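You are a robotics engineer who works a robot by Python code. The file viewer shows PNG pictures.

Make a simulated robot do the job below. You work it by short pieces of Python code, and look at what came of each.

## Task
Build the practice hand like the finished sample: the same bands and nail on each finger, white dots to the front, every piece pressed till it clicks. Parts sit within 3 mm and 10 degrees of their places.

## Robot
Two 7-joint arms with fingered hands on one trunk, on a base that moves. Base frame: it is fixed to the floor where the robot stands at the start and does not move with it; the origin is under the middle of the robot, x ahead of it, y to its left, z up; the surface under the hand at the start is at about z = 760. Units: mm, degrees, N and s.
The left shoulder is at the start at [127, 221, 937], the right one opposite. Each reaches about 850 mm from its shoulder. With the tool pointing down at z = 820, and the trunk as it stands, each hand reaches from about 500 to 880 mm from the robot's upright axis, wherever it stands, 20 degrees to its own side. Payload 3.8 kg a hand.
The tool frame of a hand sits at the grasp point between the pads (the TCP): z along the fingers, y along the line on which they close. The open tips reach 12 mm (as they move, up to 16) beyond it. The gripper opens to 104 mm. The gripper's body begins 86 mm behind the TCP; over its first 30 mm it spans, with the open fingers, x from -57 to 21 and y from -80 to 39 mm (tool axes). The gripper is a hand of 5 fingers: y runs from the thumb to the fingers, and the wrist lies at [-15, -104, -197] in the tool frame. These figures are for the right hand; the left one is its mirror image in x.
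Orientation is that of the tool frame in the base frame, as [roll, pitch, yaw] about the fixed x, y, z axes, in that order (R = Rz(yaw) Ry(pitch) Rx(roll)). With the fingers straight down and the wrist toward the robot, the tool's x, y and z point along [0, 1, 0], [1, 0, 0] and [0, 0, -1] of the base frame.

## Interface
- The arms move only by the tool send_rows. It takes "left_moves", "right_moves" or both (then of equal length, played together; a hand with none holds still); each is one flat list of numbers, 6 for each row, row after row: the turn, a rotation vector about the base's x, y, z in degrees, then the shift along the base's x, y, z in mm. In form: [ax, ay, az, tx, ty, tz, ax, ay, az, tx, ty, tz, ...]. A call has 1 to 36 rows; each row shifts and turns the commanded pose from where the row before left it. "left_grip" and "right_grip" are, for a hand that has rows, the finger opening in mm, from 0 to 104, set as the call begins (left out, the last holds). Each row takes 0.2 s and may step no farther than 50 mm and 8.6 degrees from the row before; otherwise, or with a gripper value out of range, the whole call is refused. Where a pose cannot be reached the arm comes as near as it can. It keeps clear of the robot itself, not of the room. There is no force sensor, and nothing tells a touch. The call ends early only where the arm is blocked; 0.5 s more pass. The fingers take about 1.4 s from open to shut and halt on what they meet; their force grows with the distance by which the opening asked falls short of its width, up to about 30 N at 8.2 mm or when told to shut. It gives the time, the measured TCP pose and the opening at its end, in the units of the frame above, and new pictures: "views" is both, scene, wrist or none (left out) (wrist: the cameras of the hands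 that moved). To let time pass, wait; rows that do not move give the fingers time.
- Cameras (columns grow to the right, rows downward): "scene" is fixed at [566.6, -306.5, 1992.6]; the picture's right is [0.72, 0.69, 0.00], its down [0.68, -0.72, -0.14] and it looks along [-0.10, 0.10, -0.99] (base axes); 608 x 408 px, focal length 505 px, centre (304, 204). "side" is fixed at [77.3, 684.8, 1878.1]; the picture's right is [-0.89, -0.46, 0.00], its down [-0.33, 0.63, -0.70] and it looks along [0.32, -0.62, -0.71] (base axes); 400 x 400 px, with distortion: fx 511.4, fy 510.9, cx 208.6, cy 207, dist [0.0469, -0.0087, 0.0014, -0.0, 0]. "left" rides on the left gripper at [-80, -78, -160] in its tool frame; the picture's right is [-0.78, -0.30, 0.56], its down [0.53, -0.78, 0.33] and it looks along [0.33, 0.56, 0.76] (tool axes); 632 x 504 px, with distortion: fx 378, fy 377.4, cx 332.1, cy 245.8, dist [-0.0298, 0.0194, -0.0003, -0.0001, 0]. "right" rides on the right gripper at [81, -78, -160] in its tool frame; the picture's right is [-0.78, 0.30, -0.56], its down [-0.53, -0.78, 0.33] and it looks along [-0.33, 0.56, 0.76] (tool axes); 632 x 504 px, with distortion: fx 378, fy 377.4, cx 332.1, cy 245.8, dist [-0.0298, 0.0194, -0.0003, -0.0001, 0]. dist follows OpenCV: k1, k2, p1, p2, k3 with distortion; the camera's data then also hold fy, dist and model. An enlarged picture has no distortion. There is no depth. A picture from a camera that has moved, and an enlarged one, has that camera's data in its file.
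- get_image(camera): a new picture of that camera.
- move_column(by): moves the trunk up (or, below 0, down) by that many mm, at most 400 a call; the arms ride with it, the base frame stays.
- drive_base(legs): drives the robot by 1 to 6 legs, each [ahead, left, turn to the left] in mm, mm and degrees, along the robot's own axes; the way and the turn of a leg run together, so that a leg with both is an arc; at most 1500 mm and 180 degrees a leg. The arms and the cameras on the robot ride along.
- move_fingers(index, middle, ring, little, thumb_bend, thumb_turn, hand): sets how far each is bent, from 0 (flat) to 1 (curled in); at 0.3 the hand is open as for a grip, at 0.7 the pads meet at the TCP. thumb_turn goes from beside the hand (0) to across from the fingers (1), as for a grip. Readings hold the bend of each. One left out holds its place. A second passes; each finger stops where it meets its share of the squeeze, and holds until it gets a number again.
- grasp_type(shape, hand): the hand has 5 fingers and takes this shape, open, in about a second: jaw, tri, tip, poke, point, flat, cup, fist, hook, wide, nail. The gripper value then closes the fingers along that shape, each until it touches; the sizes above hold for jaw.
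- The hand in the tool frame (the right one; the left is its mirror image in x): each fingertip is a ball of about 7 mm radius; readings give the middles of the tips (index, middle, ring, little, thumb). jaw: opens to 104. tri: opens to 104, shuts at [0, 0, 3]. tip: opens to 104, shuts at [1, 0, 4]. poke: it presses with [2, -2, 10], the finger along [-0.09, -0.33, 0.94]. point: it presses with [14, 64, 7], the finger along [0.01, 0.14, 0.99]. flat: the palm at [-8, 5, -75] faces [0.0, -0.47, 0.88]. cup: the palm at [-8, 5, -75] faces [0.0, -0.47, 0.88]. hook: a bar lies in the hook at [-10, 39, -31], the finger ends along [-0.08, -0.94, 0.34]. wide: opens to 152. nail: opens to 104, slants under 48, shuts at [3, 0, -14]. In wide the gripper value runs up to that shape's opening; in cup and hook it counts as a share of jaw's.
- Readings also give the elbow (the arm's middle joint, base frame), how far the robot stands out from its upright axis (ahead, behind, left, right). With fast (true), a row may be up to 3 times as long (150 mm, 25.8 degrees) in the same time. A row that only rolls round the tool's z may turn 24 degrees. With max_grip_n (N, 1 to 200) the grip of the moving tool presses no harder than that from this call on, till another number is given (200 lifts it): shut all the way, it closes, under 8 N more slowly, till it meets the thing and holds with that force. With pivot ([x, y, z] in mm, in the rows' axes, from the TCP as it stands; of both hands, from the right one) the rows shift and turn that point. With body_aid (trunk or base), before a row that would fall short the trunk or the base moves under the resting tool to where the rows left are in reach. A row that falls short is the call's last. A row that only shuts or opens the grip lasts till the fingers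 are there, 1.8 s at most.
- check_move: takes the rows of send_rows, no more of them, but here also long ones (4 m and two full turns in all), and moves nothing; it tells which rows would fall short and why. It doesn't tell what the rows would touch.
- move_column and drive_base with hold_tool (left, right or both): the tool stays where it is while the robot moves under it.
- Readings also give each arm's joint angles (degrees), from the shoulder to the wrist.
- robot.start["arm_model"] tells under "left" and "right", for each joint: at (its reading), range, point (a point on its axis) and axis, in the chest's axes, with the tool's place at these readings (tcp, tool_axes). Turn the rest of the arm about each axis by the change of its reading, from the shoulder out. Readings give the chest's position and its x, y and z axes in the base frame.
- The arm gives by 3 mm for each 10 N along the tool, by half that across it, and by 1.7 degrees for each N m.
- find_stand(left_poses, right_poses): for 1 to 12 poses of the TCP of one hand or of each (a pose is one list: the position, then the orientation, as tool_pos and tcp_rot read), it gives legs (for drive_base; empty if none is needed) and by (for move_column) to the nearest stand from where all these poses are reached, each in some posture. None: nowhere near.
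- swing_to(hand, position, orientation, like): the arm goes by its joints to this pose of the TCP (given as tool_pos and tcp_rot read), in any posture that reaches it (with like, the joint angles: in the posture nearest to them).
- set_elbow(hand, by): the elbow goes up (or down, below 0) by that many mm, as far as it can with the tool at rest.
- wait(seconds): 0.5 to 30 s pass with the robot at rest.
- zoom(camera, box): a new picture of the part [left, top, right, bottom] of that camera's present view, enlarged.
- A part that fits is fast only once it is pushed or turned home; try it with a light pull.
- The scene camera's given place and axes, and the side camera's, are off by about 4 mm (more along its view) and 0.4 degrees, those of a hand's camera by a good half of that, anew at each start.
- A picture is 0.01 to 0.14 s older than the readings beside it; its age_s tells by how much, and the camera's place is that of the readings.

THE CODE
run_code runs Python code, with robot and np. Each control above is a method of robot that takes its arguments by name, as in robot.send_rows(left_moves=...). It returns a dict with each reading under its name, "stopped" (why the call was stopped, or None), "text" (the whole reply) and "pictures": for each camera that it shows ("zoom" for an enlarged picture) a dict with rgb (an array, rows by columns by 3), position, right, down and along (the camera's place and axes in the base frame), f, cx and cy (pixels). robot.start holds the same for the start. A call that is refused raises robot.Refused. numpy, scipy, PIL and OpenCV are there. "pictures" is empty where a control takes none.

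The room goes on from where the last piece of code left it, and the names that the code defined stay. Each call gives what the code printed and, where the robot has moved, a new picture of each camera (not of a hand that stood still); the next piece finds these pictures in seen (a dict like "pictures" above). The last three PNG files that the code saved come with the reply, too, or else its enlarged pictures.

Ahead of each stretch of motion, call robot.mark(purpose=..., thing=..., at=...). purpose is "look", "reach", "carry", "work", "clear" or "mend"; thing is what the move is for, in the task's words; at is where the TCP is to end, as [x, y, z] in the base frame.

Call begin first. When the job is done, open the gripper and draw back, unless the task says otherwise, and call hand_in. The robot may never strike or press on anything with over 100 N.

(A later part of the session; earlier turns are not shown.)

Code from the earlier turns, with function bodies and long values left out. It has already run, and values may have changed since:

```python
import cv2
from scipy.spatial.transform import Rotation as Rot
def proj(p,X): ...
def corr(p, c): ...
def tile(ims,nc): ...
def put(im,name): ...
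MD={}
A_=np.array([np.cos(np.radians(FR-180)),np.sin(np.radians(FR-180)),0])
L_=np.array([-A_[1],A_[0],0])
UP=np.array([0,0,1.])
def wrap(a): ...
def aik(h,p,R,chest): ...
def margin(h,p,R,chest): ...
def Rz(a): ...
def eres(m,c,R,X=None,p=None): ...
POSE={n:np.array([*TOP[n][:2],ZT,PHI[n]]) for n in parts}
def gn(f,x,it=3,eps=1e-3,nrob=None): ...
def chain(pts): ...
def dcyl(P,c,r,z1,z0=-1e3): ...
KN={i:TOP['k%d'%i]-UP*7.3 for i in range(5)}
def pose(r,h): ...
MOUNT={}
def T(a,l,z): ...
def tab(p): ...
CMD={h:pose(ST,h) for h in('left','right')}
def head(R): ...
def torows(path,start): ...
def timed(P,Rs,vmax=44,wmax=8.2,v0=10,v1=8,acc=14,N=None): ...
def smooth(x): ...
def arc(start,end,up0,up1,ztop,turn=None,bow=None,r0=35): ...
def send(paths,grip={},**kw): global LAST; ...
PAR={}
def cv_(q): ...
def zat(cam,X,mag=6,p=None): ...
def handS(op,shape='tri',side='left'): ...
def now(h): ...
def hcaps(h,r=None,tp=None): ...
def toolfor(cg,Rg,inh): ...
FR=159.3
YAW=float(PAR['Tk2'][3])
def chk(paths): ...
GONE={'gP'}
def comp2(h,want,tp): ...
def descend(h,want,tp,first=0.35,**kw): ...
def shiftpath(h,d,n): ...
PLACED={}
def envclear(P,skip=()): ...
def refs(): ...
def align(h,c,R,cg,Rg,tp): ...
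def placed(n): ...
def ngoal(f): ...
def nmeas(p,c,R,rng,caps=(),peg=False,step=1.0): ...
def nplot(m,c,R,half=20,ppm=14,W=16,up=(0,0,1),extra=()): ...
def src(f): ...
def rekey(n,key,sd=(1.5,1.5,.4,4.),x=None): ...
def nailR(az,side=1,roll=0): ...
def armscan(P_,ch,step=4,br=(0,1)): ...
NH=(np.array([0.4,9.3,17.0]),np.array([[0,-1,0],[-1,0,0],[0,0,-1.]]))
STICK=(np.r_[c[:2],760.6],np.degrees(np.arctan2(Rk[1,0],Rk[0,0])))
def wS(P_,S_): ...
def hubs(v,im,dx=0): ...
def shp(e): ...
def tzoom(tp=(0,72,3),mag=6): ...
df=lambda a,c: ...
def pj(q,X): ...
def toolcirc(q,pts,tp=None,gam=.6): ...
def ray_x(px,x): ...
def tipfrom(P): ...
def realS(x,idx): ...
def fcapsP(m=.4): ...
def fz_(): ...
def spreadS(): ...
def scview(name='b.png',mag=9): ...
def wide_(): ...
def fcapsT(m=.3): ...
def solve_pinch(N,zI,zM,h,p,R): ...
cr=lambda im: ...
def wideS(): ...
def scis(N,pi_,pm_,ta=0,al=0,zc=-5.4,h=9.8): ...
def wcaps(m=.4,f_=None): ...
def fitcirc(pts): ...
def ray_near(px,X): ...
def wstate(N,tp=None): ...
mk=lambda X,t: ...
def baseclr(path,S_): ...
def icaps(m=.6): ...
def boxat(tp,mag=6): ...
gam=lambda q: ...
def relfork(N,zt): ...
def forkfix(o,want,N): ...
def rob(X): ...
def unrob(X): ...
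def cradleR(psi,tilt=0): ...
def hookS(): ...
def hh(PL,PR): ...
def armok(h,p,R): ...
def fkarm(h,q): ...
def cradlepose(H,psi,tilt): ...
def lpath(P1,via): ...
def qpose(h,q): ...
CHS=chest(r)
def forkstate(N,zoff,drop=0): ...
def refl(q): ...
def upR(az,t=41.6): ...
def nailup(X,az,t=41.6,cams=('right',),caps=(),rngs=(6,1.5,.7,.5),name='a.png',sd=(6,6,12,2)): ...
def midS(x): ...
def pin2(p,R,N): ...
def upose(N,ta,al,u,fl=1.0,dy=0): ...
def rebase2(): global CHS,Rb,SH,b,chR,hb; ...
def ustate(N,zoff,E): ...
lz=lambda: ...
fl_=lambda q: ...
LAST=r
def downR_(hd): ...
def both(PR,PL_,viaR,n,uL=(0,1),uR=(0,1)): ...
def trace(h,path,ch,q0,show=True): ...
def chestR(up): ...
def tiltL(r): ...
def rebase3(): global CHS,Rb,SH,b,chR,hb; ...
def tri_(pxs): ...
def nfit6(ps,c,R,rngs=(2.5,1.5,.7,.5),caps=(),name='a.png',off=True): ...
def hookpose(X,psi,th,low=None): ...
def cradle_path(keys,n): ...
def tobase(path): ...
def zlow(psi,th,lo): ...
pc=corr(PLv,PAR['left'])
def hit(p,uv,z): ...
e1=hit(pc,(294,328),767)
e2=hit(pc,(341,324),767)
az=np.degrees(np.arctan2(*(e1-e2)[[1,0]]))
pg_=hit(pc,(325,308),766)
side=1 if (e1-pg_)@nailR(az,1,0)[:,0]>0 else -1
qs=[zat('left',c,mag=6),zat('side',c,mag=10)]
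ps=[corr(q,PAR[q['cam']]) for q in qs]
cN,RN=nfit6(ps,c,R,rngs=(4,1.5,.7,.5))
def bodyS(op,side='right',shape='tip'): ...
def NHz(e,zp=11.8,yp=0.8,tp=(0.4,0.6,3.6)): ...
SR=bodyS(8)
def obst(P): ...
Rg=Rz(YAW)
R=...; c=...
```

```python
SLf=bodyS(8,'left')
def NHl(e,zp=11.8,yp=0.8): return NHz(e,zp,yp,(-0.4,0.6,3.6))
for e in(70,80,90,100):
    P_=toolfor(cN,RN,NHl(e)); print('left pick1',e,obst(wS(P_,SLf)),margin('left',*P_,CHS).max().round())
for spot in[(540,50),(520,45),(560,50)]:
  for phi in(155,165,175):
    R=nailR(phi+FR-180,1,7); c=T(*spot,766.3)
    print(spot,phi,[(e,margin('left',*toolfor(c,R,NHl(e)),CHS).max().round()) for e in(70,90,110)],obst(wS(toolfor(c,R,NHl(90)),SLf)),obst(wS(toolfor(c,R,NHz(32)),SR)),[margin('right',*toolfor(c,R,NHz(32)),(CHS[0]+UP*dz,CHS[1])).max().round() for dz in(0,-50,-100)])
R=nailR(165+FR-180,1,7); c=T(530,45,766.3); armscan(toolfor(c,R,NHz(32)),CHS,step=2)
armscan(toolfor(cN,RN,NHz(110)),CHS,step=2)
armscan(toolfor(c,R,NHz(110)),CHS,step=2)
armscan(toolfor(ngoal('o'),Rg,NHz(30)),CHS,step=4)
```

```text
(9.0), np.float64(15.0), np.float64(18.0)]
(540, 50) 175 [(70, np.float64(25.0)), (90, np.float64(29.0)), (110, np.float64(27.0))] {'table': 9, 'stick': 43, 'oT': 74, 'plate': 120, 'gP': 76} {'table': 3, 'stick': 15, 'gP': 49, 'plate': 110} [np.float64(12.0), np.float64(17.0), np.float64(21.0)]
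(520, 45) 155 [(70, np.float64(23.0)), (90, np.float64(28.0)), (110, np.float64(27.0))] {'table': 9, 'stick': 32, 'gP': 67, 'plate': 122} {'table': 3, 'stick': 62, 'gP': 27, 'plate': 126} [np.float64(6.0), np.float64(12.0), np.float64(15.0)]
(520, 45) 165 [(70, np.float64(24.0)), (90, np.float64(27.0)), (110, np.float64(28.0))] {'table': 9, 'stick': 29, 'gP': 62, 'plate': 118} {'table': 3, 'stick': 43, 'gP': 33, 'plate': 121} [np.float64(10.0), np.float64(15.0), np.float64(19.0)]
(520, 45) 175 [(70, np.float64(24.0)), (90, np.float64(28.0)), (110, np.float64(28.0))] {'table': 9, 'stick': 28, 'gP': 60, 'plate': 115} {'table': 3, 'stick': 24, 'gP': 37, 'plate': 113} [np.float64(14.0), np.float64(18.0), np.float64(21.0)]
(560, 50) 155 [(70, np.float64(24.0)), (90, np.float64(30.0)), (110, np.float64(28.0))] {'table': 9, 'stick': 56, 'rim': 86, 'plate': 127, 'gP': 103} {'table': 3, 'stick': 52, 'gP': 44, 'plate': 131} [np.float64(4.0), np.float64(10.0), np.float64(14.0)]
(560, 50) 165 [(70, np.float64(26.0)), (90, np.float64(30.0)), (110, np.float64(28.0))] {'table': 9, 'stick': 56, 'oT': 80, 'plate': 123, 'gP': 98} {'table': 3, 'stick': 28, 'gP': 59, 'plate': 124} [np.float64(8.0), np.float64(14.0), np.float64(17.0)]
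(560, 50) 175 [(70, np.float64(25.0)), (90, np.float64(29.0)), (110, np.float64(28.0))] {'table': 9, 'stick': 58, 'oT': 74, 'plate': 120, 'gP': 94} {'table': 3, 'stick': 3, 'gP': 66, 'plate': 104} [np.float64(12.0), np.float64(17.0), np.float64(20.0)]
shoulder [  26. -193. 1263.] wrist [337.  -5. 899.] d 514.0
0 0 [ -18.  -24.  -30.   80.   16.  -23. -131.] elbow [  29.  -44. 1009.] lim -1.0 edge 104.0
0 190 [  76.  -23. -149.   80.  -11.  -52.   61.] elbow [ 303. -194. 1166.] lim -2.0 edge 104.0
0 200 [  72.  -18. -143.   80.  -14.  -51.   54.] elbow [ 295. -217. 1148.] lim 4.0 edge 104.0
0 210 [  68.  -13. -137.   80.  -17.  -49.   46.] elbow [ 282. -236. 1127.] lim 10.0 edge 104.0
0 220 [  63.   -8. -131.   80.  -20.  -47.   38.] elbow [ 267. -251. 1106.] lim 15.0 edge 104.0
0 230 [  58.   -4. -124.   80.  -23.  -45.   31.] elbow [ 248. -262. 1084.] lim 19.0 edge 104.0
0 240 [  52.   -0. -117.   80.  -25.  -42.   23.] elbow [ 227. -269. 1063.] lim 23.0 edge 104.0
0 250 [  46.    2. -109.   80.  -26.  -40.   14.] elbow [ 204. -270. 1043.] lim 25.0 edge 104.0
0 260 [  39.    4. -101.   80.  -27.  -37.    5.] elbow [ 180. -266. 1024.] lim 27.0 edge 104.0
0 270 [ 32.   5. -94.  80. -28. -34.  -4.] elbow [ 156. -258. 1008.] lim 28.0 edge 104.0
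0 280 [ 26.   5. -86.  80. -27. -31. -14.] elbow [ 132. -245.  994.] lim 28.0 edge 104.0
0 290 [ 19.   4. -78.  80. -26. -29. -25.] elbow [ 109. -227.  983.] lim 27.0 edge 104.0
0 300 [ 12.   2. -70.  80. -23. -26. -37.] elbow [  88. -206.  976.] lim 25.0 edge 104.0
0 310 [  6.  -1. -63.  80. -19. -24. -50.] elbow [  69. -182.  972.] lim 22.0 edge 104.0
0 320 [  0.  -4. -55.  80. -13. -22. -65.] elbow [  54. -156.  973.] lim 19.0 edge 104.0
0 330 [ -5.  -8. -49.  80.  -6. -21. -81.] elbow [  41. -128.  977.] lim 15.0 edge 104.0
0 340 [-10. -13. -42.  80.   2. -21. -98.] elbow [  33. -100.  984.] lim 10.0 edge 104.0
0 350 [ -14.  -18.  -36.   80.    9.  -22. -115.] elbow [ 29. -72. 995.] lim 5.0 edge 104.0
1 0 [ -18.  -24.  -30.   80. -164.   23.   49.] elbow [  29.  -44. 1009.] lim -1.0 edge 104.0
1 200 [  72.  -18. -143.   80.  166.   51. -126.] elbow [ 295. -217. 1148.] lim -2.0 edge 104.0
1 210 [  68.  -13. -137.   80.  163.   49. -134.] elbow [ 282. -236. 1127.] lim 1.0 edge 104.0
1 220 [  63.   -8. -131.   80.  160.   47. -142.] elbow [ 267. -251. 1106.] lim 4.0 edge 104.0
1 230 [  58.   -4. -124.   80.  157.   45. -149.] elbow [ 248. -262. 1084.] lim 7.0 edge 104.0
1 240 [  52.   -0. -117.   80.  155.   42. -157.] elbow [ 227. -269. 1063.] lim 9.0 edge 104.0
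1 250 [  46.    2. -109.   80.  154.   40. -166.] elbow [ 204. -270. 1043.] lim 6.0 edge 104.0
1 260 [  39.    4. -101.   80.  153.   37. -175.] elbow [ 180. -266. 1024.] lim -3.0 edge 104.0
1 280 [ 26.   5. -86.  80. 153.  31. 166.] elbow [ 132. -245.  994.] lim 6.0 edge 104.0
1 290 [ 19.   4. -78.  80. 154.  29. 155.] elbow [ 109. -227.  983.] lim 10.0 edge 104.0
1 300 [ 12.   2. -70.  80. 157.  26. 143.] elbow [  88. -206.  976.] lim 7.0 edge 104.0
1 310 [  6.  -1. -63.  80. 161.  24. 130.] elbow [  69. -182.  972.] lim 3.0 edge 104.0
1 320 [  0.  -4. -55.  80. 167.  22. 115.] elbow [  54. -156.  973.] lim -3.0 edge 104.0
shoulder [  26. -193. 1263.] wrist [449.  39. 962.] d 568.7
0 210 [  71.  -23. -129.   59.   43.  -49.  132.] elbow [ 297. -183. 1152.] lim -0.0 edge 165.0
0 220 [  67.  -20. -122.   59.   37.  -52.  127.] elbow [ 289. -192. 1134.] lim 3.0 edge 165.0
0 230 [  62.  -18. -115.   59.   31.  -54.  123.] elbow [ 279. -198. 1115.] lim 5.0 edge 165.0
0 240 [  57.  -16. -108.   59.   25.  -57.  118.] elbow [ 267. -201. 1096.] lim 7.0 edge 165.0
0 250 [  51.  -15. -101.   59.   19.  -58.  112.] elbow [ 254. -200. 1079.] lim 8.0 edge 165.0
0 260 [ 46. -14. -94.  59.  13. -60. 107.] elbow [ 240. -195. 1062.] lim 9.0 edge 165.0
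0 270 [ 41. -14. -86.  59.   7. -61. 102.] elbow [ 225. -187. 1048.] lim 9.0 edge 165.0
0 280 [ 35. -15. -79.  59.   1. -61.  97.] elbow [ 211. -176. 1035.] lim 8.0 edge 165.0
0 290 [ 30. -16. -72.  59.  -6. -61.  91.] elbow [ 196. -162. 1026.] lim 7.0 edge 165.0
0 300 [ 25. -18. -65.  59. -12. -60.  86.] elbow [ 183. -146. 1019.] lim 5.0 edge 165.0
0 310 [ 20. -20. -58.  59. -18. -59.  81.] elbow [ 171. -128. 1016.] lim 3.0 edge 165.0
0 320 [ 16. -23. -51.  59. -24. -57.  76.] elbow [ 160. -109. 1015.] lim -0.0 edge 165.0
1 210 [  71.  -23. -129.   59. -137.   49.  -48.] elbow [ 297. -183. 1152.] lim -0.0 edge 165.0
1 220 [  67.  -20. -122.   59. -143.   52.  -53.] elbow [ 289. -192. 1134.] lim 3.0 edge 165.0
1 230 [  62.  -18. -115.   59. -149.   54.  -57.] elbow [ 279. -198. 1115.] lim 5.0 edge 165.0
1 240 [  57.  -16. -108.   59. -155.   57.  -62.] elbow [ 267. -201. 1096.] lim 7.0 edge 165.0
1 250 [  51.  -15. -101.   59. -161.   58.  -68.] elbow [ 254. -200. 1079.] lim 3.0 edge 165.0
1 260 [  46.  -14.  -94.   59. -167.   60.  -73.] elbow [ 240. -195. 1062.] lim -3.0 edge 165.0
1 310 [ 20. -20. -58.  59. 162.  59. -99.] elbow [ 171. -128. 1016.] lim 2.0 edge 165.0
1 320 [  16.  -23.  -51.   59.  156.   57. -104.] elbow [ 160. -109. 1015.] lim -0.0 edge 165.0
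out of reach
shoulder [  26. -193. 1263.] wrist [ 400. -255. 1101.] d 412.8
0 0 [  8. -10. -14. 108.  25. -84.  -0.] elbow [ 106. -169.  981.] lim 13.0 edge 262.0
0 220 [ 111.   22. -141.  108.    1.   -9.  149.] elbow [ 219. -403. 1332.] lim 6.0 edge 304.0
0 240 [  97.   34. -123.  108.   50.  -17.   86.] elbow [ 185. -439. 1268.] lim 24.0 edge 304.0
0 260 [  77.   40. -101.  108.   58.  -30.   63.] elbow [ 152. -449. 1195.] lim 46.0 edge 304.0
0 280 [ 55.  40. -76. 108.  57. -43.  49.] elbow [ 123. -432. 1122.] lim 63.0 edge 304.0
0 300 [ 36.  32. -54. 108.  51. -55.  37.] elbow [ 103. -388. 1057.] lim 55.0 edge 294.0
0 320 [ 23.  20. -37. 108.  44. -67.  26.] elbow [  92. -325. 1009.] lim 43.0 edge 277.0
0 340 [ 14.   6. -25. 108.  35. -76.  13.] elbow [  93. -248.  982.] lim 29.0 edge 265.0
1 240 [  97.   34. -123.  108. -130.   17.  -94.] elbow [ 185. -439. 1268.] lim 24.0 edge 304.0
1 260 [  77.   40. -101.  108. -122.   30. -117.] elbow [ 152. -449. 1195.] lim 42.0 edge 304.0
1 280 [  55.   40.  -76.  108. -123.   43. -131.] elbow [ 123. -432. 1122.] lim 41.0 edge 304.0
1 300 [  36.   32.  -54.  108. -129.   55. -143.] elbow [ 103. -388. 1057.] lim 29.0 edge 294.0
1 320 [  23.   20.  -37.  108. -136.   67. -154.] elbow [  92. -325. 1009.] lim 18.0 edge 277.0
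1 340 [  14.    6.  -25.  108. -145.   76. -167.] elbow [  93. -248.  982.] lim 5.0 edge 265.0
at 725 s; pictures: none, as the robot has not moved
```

```python
for e in(50,55,60,65,70,80,90):
    P1=toolfor(cN,RN,NHl(e)); P_=toolfor(ngoal('o'),Rg,NHl(e)); W_=wS(P_,bodyS(3,'left'))
    ds=[round(float(min(dcyl(W_,KN[i],11.3,KN[i][2]).min(),dcyl(W_,KN[i],4.5,KN[i][2]+8).min())),1) for i in range(1,5)]
    W1=wS(P1,SLf)
    print(e,'pick low',(W1[:,2]-W1[:,3]-760.6)[np.linalg.norm(SLf[:,:3]-[0,0,3],axis=1)>20].min().round(1),obst(W1),margin('left',*P1,CHS).max().round(),'| insert',ds,[float(margin('left',*P_,(CHS[0]+UP*dz,CHS[1])).max().round()) for dz in(100,50,0,-50,-100)])
def scanL(P_,ch,step=2,h='left'):
    o=aik(h,*P_,ch)
    if o is None: print('out of reach'); return
    Q,E,Ec=o; lo,hi=MD[h]['lo'],MD[h]['hi']
    for k in range(4):
        for i in range(0,72,step):
            mg=np.minimum(Q[k,i]-lo,hi-Q[k,i]); mg[3]=99
            if mg.min()>-2: print(k,i*5,Q[k,i].round(),'elbow',tab(E[i]).round(),rob(E[i]).round(),'lim',mg.min().round())
scanL(toolfor(ngoal('o'),Rg,NHl(60)),CHS)
```

```text
50 pick low -7.4 {'table': -7, 'stick': 137, 'rim': 43, 'plate': 157, 'gP': 139} 53.0 | insert [15.1, 28.1, 40.9, 57.2] [7.0, 8.0, 8.0, 9.0, 9.0]
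55 pick low -2.6 {'table': -3, 'stick': 137, 'rim': 52, 'plate': 156, 'gP': 139} 49.0 | insert [13.9, 25.3, 34.6, 49.9] [5.0, 5.0, 5.0, 5.0, 6.0]
60 pick low 2.1 {'table': 2, 'stick': 137, 'rim': 62, 'plate': 156, 'gP': 138} 46.0 | insert [12.6, 22.3, 28.1, 42.5] [-1.0, 2.0, 3.0, 3.0, 3.0]
65 pick low 6.0 {'table': 6, 'stick': 137, 'rim': 71, 'plate': 155, 'gP': 138} 43.0 | insert [11.2, 19.2, 21.4, 34.8] [-99.0, -1.0, -1.0, -1.0, -0.0]
70 pick low 6.4 {'table': 6, 'stick': 129, 'rim': 79, 'plate': 154, 'gP': 138} 40.0 | insert [9.5, 16.1, 14.6, 27.1] [-99.0, -5.0, -3.0, -3.0, -2.0]
80 pick low 7.1 {'table': 7, 'stick': 101, 'rim': 86, 'plate': 149, 'gP': 136} 36.0 | insert [5.9, 10.5, 0.5, 11.5] [-99.0, -99.0, -99.0, -8.0, -7.0]
90 pick low 7.3 {'table': 7, 'stick': 73, 'rim': 93, 'plate': 138, 'gP': 131} 33.0 | insert [2.2, 4.3, -11.3, -2.4] [-99.0, -99.0, -99.0, -11.0, -12.0]
0 150 [  86.  -17. -127.   58.   73. -117.   80.] elbow [ 422.  -25. 1217.] [ 296.  114. 1217.] lim -2.0
0 160 [  91.  -20. -134.   58.   83. -112.   81.] elbow [ 413.  -35. 1234.] [ 293.  101. 1234.] lim 3.0
0 170 [  94.  -24. -141.   58.   92. -108.   81.] elbow [ 401.  -45. 1248.] [ 287.   86. 1248.] lim -1.0
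1 150 [  86.  -17. -127.   58. -107.  117. -100.] elbow [ 422.  -25. 1217.] [ 296.  114. 1217.] lim -2.0
1 160 [  91.  -20. -134.   58.  -97.  112.  -99.] elbow [ 413.  -35. 1234.] [ 293.  101. 1234.] lim 3.0
1 170 [  94.  -24. -141.   58.  -88.  108.  -99.] elbow [ 401.  -45. 1248.] [ 287.   86. 1248.] lim -1.0
at 725 s; pictures: none, as the robot has not moved
```

```python
ims=[]
for h in('right','left'):
    p,R=pose(LAST,h); C=p+R@MOUNT[h][0]; Ax=R@MOUNT[h][1]
    for cam in('scene','side'):
        q=zat(cam,C,mag=8)
        if q is None: continue
        q=cv_(q); box=lambda w,h_,z:np.array([C+Ax@[sx*w,sy*h_,z] for sx,sy in[(1,1),(1,-1),(-1,-1),(-1,1),(1,1)]])
        im=np.ascontiguousarray(np.clip(q['rgb']*1.6,0,255).astype(np.uint8))
        for z_,col in((0,(255,0,0)),(-25,(255,255,0))): cv2.polylines(im,[np.round(proj(q,box(15,15,z_))).astype(np.int32)],False,col,1)
        ims.append(im)
put(tile(ims,3),'a.png')
```

```text
at 725 s; pictures: a.png
```

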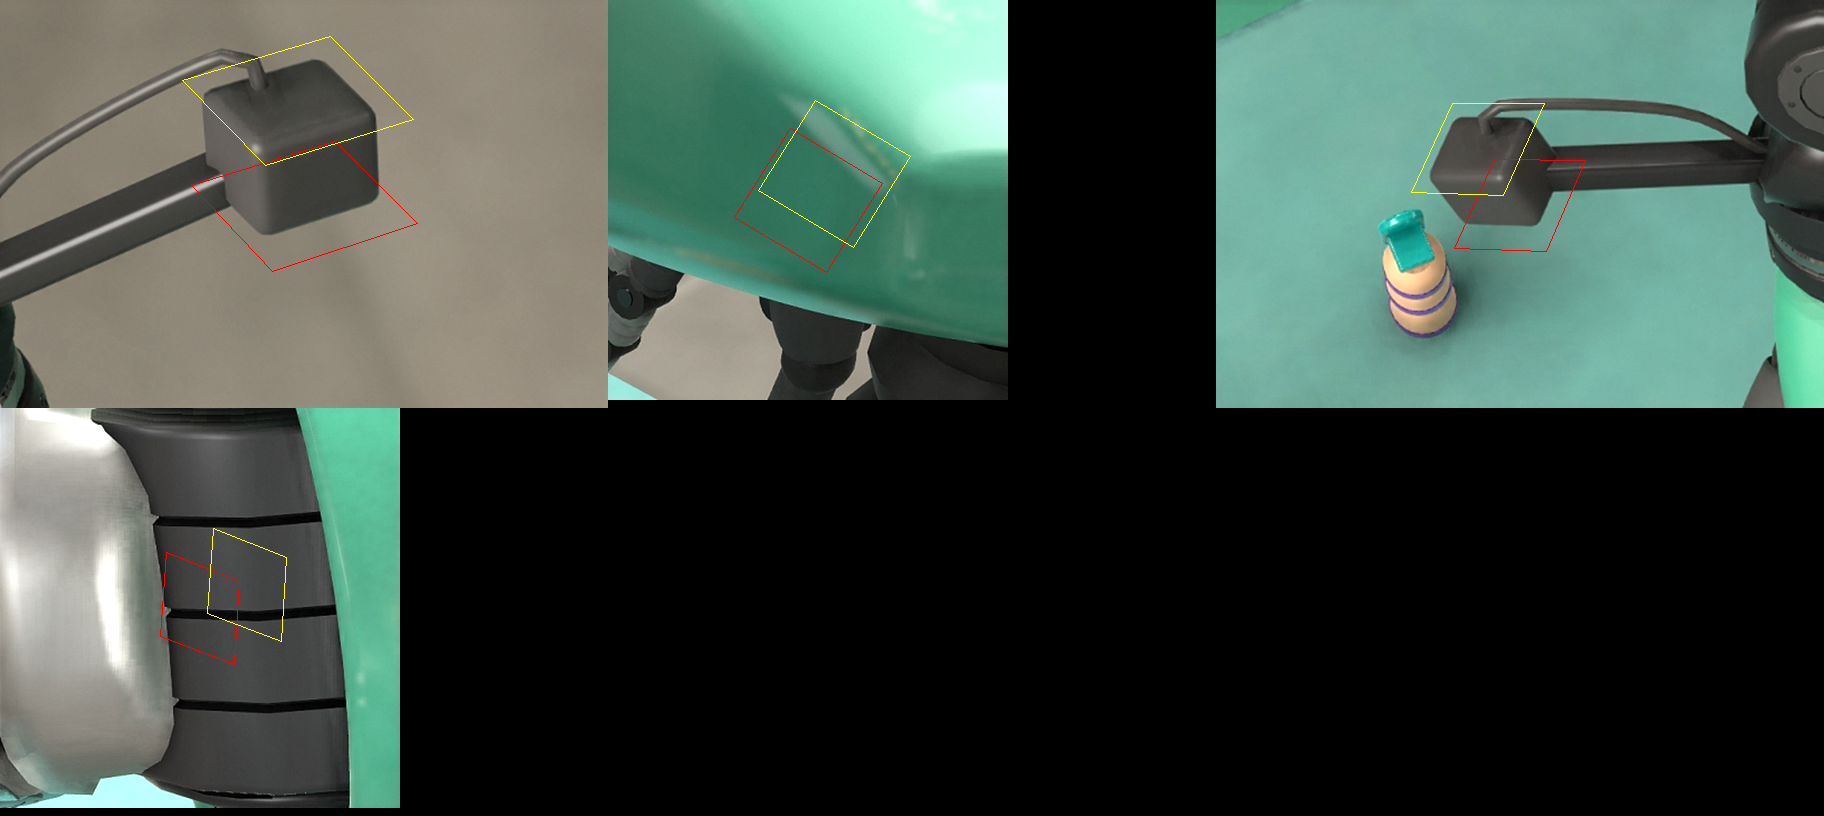

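```python
def ntable(c,az,cams=('left',),side=1,roll=7,rngs=(4,1.5,.7,.5),caps=(),name='a.png',ps=None,z0=760.6,sd=(5,5,12,5)):
    ps=ps or [corr(q,PAR[q['cam']]) for q in [zat(cam,c,mag=10 if cam in('side','scene') else 6) for cam in cams]]; x=np.zeros(4)
    def P(x): return np.r_[c[:2]+x[:2],z0+5.75],nailR(az+x[2],side,side*roll+x[3])
    for rng in rngs:
        ms=[nmeas(p,*P(x),rng,caps,True) for p in ps]
        x,r_,s=gn(lambda x:np.r_[np.concatenate([eres(m,*P(x)) for m in ms])*(.25 if rng>2 else .6),x/np.array(sd)],x,2,nrob=4)
    c2,R2=P(x); put(tile([np.clip(nplot(m,c2,R2,24,14,24)*1.4,0,255).astype(np.uint8) for m in ms],len(ms)),name); print(cams,'nail',tab(c2),'phi',round(wrap(az+x[2]+180-FR),1),'roll',round(roll+x[3],1)); return c2,az+x[2]
azN=np.degrees(np.arctan2(RN[1,2],RN[0,2]))
cL,azL=ntable(cN,azN); cS,azS=ntable(cN,azN,('side',))
def pinchpose(c,az,e,h,zp=12.0,hz=8.4):
    """tool pose for a pinch of the lying nail's top end, pads' centres hz above the table"""
    X=c+nailR(az,1,7)@[8.3,0,zp]; X[2]=760.6+hz; R=nailR(az,1,0)@NHz(e)[1].T
    return X-R@np.array([.4 if h=='right' else -.4,.6,3.6]),R
PK=pinchpose(cL,azL,85,'left'); hov=(PK[0]+UP*32,PK[1])
path=timed(*arc(CMD['left'],hov,18,0,hov[0][2],r0=8),vmax=14,v0=6,v1=5,acc=5)
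print(len(path),tab(PK[0]),head(PK[1]),chk(dict(left=path)))
robot.mark(purpose='mend',thing='white nail',at=[float(x) for x in PK[0]])
r=send(dict(left=path))
LAST=robot.grasp_type(shape='tip',hand='left'); print(LAST['left_fingertips'],LAST['left_opening'])
```

```text
('left',) nail [561.38  49.38 766.35] phi 55.7 roll 7.4
('side',) nail [560.98  50.12 766.35] phi 55.9 roll 7.8
6 [561.23  64.86 772.55] -34.26413923775249 True
left t 726.7 tab [559.1   64.49 805.6 ] head -34.1 err [-2.13 -0.37  1.05] rot [-0.25 -0.19  0.19] open 39.9 q [  68.   75. -114.  118.    7.  -34.   89.] chest z 1265.3
[[1.2, 56.3, 3.1], [9.1, -2.6, -43.4], [25.8, -4.9, -50.9], [37.1, -6.8, -58.6], [-3.7, -55.7, 3.7]] 93.9
at 728 s; pictures: scene, left, side, a.png
```

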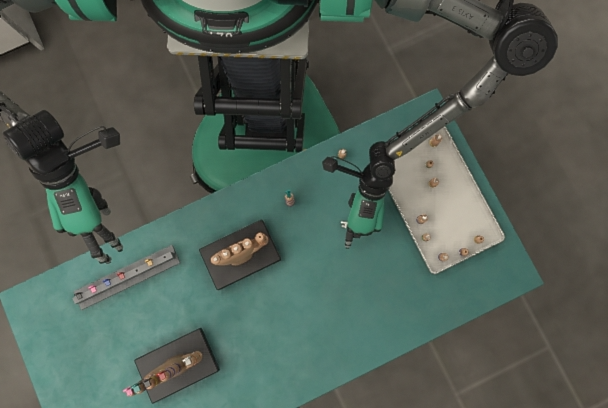

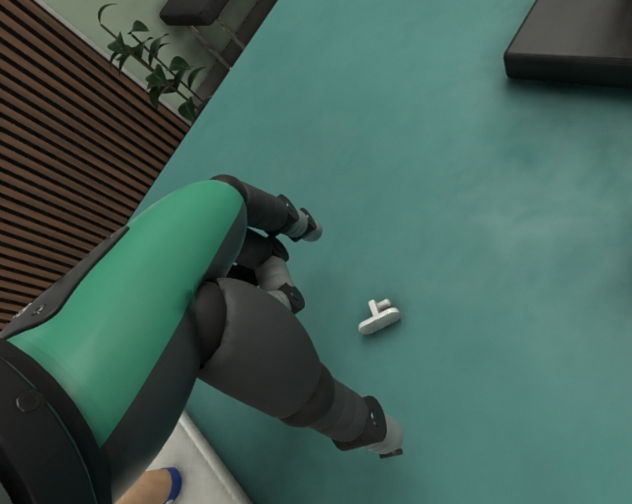

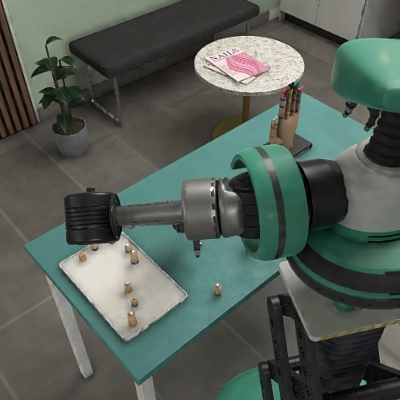

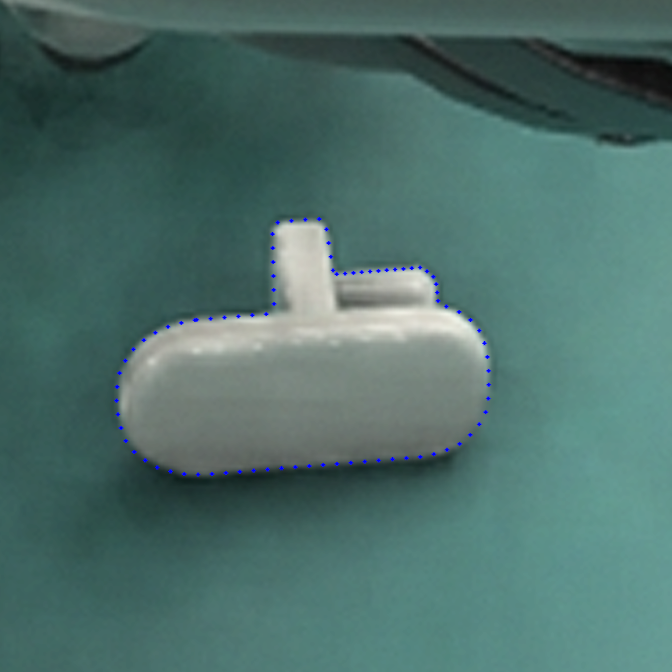

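```python
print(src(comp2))
cL,azL=ntable(cL,azL); PK=pinchpose(cL,azL,85,'left',hz=8.8)
path=descend('left',PK,now('left'),vmax=6.5,v0=3,v1=2,acc=2); print(len(path))
r=send(dict(left=path),dict(left=18),max_grip_n=5)
def tipsin(h,c,R):
    p,Rt=now(h); f=np.array(LAST[h+'_fingertips'])[[0,4]]@Rt.T+p; print('tips in nail frame',((f-c)@R).round(1).tolist(),'height',(f[:,2]-760.6).round(1)); return f
cL,azL=ntable(cL,azL,caps=hcaps('left',tp=now('left'))); f=tipsin('left',cL,nailR(azL,1,7))
```

```text
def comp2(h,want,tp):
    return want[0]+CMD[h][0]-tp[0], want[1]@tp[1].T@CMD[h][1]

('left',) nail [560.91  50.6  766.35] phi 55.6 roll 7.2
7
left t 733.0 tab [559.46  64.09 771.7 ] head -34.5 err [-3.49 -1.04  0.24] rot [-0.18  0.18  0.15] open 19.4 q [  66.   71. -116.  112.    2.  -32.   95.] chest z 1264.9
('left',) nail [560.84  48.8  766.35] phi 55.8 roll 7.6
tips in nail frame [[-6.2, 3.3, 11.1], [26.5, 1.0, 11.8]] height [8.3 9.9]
at 733 s; pictures: scene, left, side, a.png
```

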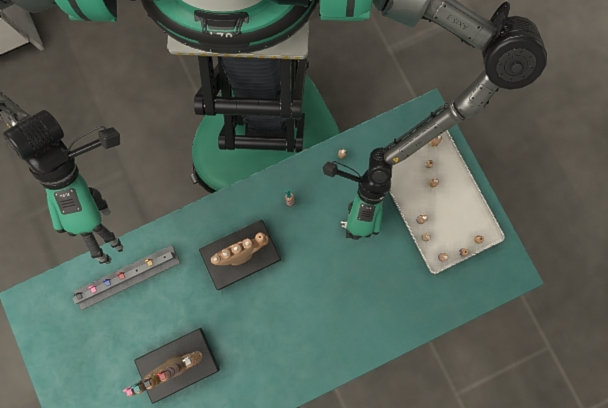

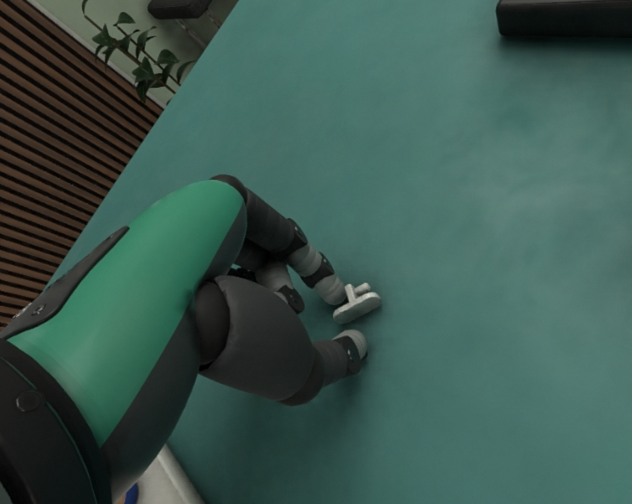

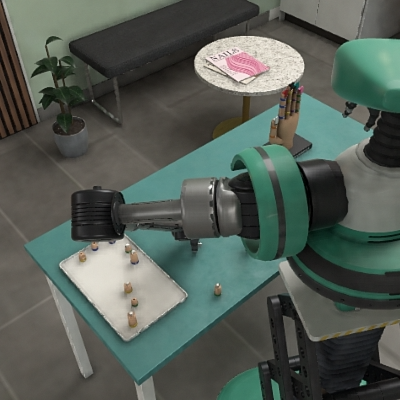

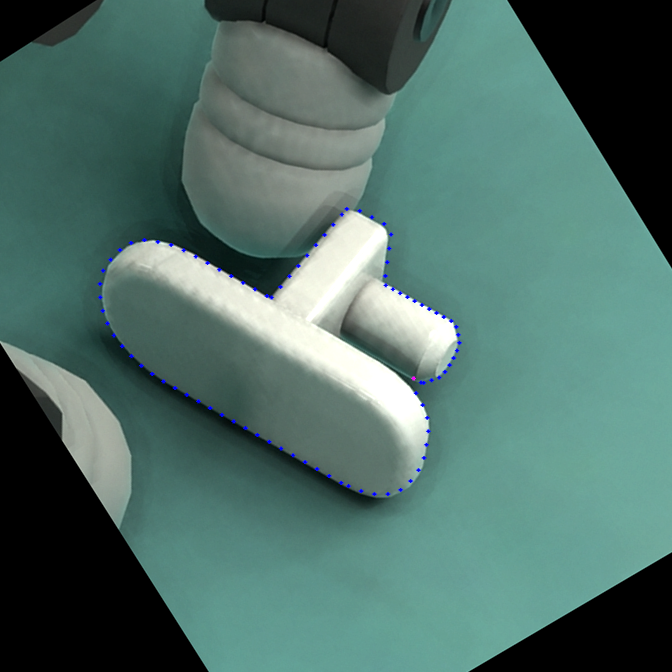

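```python
Rn=nailR(azL,1,0)
r=send(dict(left=shiftpath('left',Rn@[-1.6,0,0.9],1)+[(CMD['left'][0]+Rn@[-1.6,0,0.9],CMD['left'][1])]*5),dict(left=0),max_grip_n=5)
print(LAST['left_fingertips'])
cL,azL=ntable(cL,azL,caps=hcaps('left',tp=now('left'))); f=tipsin('left',cL,nailR(azL,1,7))
```

```text
left t 734.7 tab [563.3   64.69 772.  ] head -34.5 err [-1.49 -0.29  0.54] rot [-0.18  0.18  0.15] open 0.0 q [  66.   70. -116.  112.    2.  -31.   95.] chest z 1264.9
[[-1.5, 6.4, 3.1], [8.9, -3.6, -51.8], [25.3, -7.2, -59.7], [36.2, -8.0, -65.6], [-0.3, -6.7, 2.8]]
('left',) nail [560.01  47.97 766.35] phi 50.4 roll 5.5
tips in nail frame [[1.6, 2.2, 13.0], [14.7, 0.8, 13.1]] height [8.2 8.4]
at 735 s; pictures: scene, left, side, a.png
```

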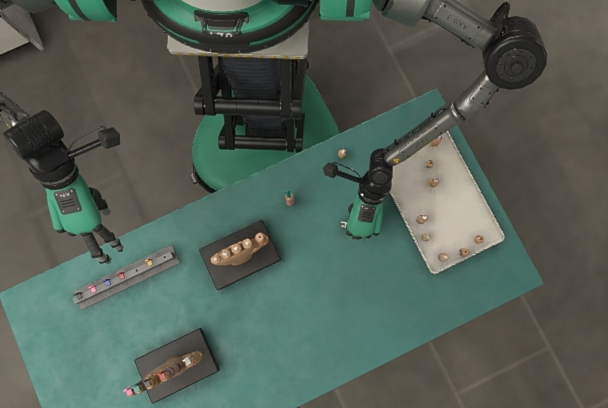

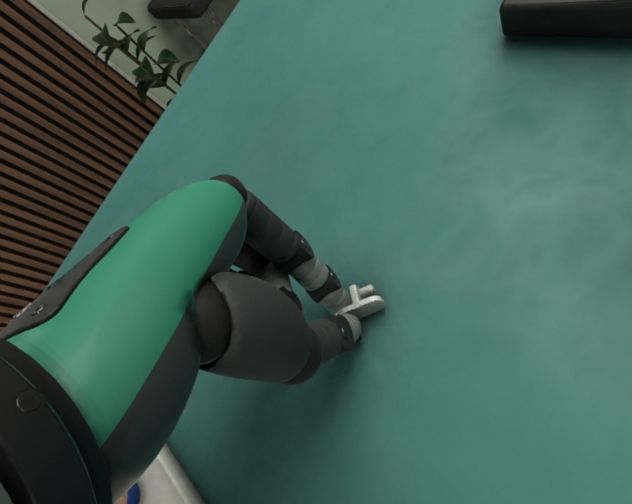

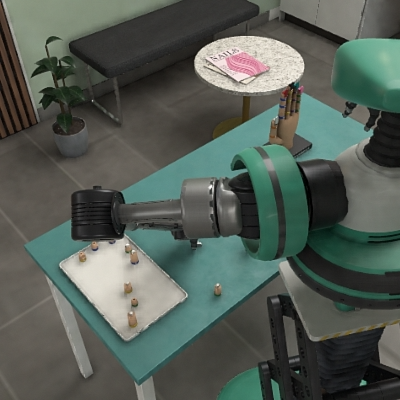

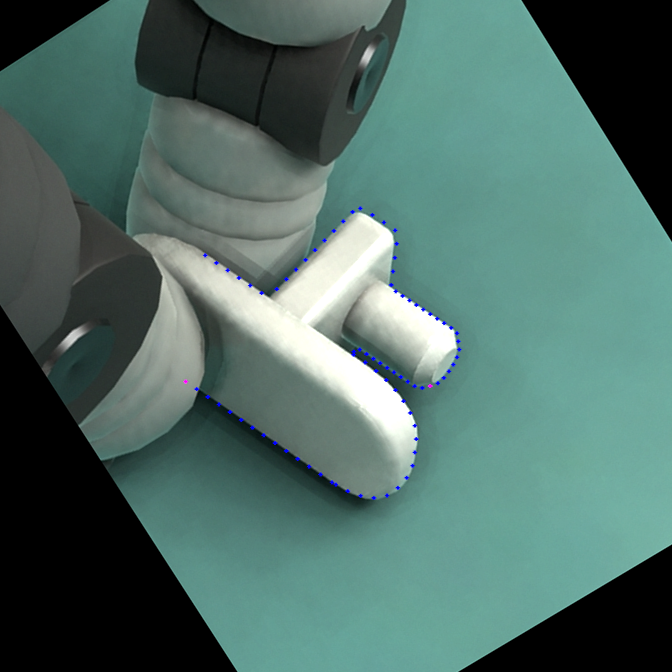

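```python
tpn=now('left'); Rn=nailR(azL,1,5.5); INL2=(tpn[1].T@(cL-tpn[0]),tpn[1].T@Rn)
dpsi=wrap(170+FR-180-azL); cg=T(540,48,766.35); e_=align('left',cL,Rn,cg,Rz(dpsi)@Rn,tpn); print(dpsi)
s=CMD['left']; n=18; t=np.arange(1,n+1)/n; u=np.clip((t-.06)/.88,0,1); u=.55*u+.45*smooth(u)
path=[(s[0]+(e_[0]-s[0])*k+UP*(3*min(1,x/.11,(1-x)/.15)+.2*x),Rz(dpsi*k)@s[1]) for x,k in zip(t,u)]
print(np.linalg.norm(np.array(torows(path,s)).reshape(-1,2,3),axis=2).round(1).T, chk(dict(left=path)))
print([obst(wS(P_,SLf)) for P_ in path[5::4]])
for o in trace('left',path[::3],CHS,LAST['left_joint angles']): print(o)
```

```text
119.57524626004886
[[0.  4.3 5.8 6.8 7.6 8.2 8.7 9.1 9.2 9.2 9.1 8.7 8.2 7.6 6.8 5.8 4.3 0. ]
 [1.5 2.2 2.1 2.5 2.8 3.  3.2 3.3 3.4 3.4 3.3 3.2 3.  2.8 2.5 2.3 1.9 1.1]] True
[{'table': 11, 'stick': 58, 'rim': 81, 'plate': 155, 'gP': 103}, {'table': 11, 'stick': 54, 'oT': 64, 'plate': 138, 'gP': 95}, {'table': 11, 'stick': 29, 'oT': 73, 'plate': 124, 'gP': 83}, {'table': 8, 'stick': 23, 'oT': 53, 'plate': 117, 'gP': 72}]
([65.0, 71.0, -115.0, 112.0, 3.0, -31.0, 93.0], [557.0, 199.0, 1196.0])
([63.0, 68.0, -113.0, 115.0, 3.0, -48.0, 108.0], [559.0, 187.0, 1185.0])
([60.0, 60.0, -111.0, 116.0, 9.0, -70.0, 127.0], [560.0, 154.0, 1164.0])
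([60.0, 50.0, -107.0, 112.0, 23.0, -88.0, 147.0], [557.0, 108.0, 1142.0])
([60.0, 42.0, -104.0, 104.0, 40.0, -98.0, 166.0], [550.0, 69.0, 1131.0])
([41.0, 38.0, -78.0, 97.0, 37.0, -110.0, 170.0], [513.0, 83.0, 1073.0])
at 735 s; pictures: scene, side
```

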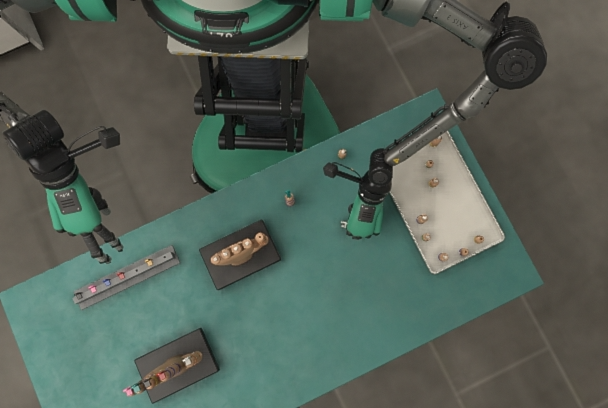

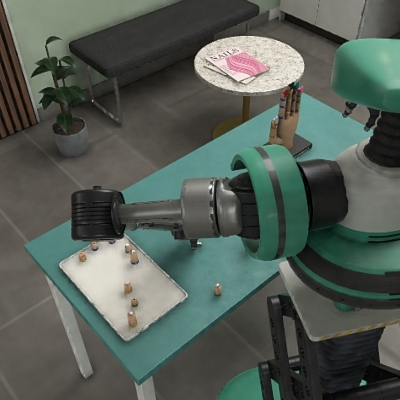

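```python
def bestq(h,P_,ch,br=0):
    o=aik(h,*P_,ch)
    if o is None: return None
    Q,E,Ec=o; m=np.minimum(Q[br]-MD[h]['lo'],MD[h]['hi']-Q[br]); m[:,3]=99; m=m.min(1); i=m.argmax(); return int(m[i]),Q[br,i].round().tolist(),tab(E[i]).round().tolist()
for spot in[(540,48),(540,20),(570,20),(520,70)]:
  for phi in(145,155,165):
    d_=wrap(phi+FR-180-azL); cg=T(*spot,766.35); P_=align('left',cL,Rn,cg,Rz(d_)@Rn,tpn); PR2=pinchpose(cg,azL+d_,32,'right')
    print(spot,phi,'L',bestq('left',P_,CHS)[:2],obst(wS(P_,SLf))['stick'],'R',bestq('right',PR2,CHS),[obst(wS(PR2,SR))[k] for k in('stick','gP')])
```

```text
(540, 48) 145 L (18, [-9.0, -2.0, -14.0, 105.0, -42.0, -96.0, 99.0]) 29 R (17, [24.0, -5.0, -90.0, 69.0, -46.0, -47.0, 17.0], [147.0, -195.0, 995.0]) [70, 26]
(540, 48) 155 L (15, [-6.0, -7.0, -11.0, 101.0, -45.0, -100.0, 105.0]) 24 R (23, [27.0, 1.0, -90.0, 75.0, -42.0, -37.0, 11.0], [144.0, -227.0, 996.0]) [50, 40]
(540, 48) 165 L (11, [-3.0, -12.0, -8.0, 97.0, -49.0, -103.0, 110.0]) 23 R (28, [29.0, 5.0, -89.0, 77.0, -36.0, -26.0, 4.0], [144.0, -254.0, 1001.0]) [28, 48]
(540, 20) 145 L (17, [-6.0, -4.0, -16.0, 101.0, -44.0, -97.0, 101.0]) 11 R (22, [26.0, -0.0, -90.0, 74.0, -44.0, -47.0, 17.0], [144.0, -221.0, 995.0]) [43, 48]
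(540, 20) 155 L (13, [-3.0, -10.0, -13.0, 97.0, -47.0, -101.0, 106.0]) 9 R (28, [28.0, 5.0, -89.0, 78.0, -41.0, -36.0, 12.0], [140.0, -251.0, 999.0]) [24, 61]
(540, 20) 165 L (8, [0.0, -14.0, -9.0, 93.0, -50.0, -104.0, 112.0]) 10 R (32, [30.0, 10.0, -89.0, 80.0, -35.0, -25.0, 4.0], [138.0, -275.0, 1004.0]) [5, 66]
(570, 20) 145 L (18, [-2.0, -4.0, -14.0, 97.0, -42.0, -96.0, 99.0]) 29 R (18, [31.0, -4.0, -92.0, 67.0, -41.0, -45.0, 20.0], [171.0, -213.0, 1008.0]) [36, 43]
(570, 20) 155 L (14, [2.0, -9.0, -10.0, 93.0, -46.0, -100.0, 105.0]) 30 R (24, [33.0, 1.0, -92.0, 72.0, -39.0, -35.0, 15.0], [168.0, -243.0, 1011.0]) [13, 75]
(570, 20) 165 L (9, [6.0, -10.0, -10.0, 88.0, -45.0, -105.0, 114.0]) 31 R (28, [35.0, 6.0, -91.0, 74.0, -35.0, -23.0, 9.0], [167.0, -268.0, 1016.0]) [-11, 89]
(520, 70) 145 L (19, [-15.0, -0.0, -14.0, 110.0, -42.0, -95.0, 99.0]) 43 R (16, [22.0, -7.0, -91.0, 70.0, -48.0, -50.0, 17.0], [138.0, -183.0, 992.0]) [90, 1]
(520, 70) 155 L (15, [-12.0, -6.0, -11.0, 107.0, -45.0, -99.0, 104.0]) 34 R (22, [24.0, -0.0, -91.0, 75.0, -44.0, -40.0, 12.0], [136.0, -216.0, 991.0]) [78, 10]
(520, 70) 165 L (12, [-9.0, -11.0, -8.0, 103.0, -48.0, -103.0, 110.0]) 28 R (27, [27.0, 4.0, -90.0, 79.0, -39.0, -29.0, 4.0], [136.0, -244.0, 995.0]) [57, 18]
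at 735 s; pictures: none, as the robot has not moved
```

```python
dpsi=wrap(157+FR-180-azL); cg=T(545,45,766.35); e_=align('left',cL,Rn,cg,Rz(dpsi)@Rn,tpn)
s=CMD['left']; n=19; t=np.arange(1,n+1)/n; u=np.clip((t-.055)/.89,0,1); u=.55*u+.45*smooth(u)
path=[(s[0]+(e_[0]-s[0])*k+UP*(3*min(1,x/.105,(1-x)/.15)+.3*x),Rz(dpsi*k)@s[1]) for x,k in zip(t,u)]
print(np.linalg.norm(np.array(torows(path,s)).reshape(-1,2,3),axis=2).max(0)); assert chk(dict(left=path))
robot.mark(purpose='mend',thing='white nail',at=[float(x) for x in path[-1][0]])
r=send(dict(left=path))
tpn=now('left'); c_=tpn[0]+tpn[1]@INL2[0]; print(tab(c_))
cL,azL=ntable(c_,azL+dpsi,caps=hcaps('left',tp=tpn)); f=tipsin('left',cL,nailR(azL,1,7))
```

```text
[7.72 2.89]
left t 738.8 tab [527.5  44.  772.1] head 71.7 err [-3.05 -0.41  0.34] rot [ 0.   -0.16 -0.21] open 0.0 q [  48.   40.  -89.  100.   38. -105.  168.] chest z 1265.4
[543.46  46.17 766.1 ]
('left',) nail [543.71  46.44 766.35] phi 157.2 roll 4.1
tips in nail frame [[1.7, 2.0, 13.2], [14.8, 0.6, 13.4]] height [7.9 8.2]
at 739 s; pictures: scene, left, side, a.png
```

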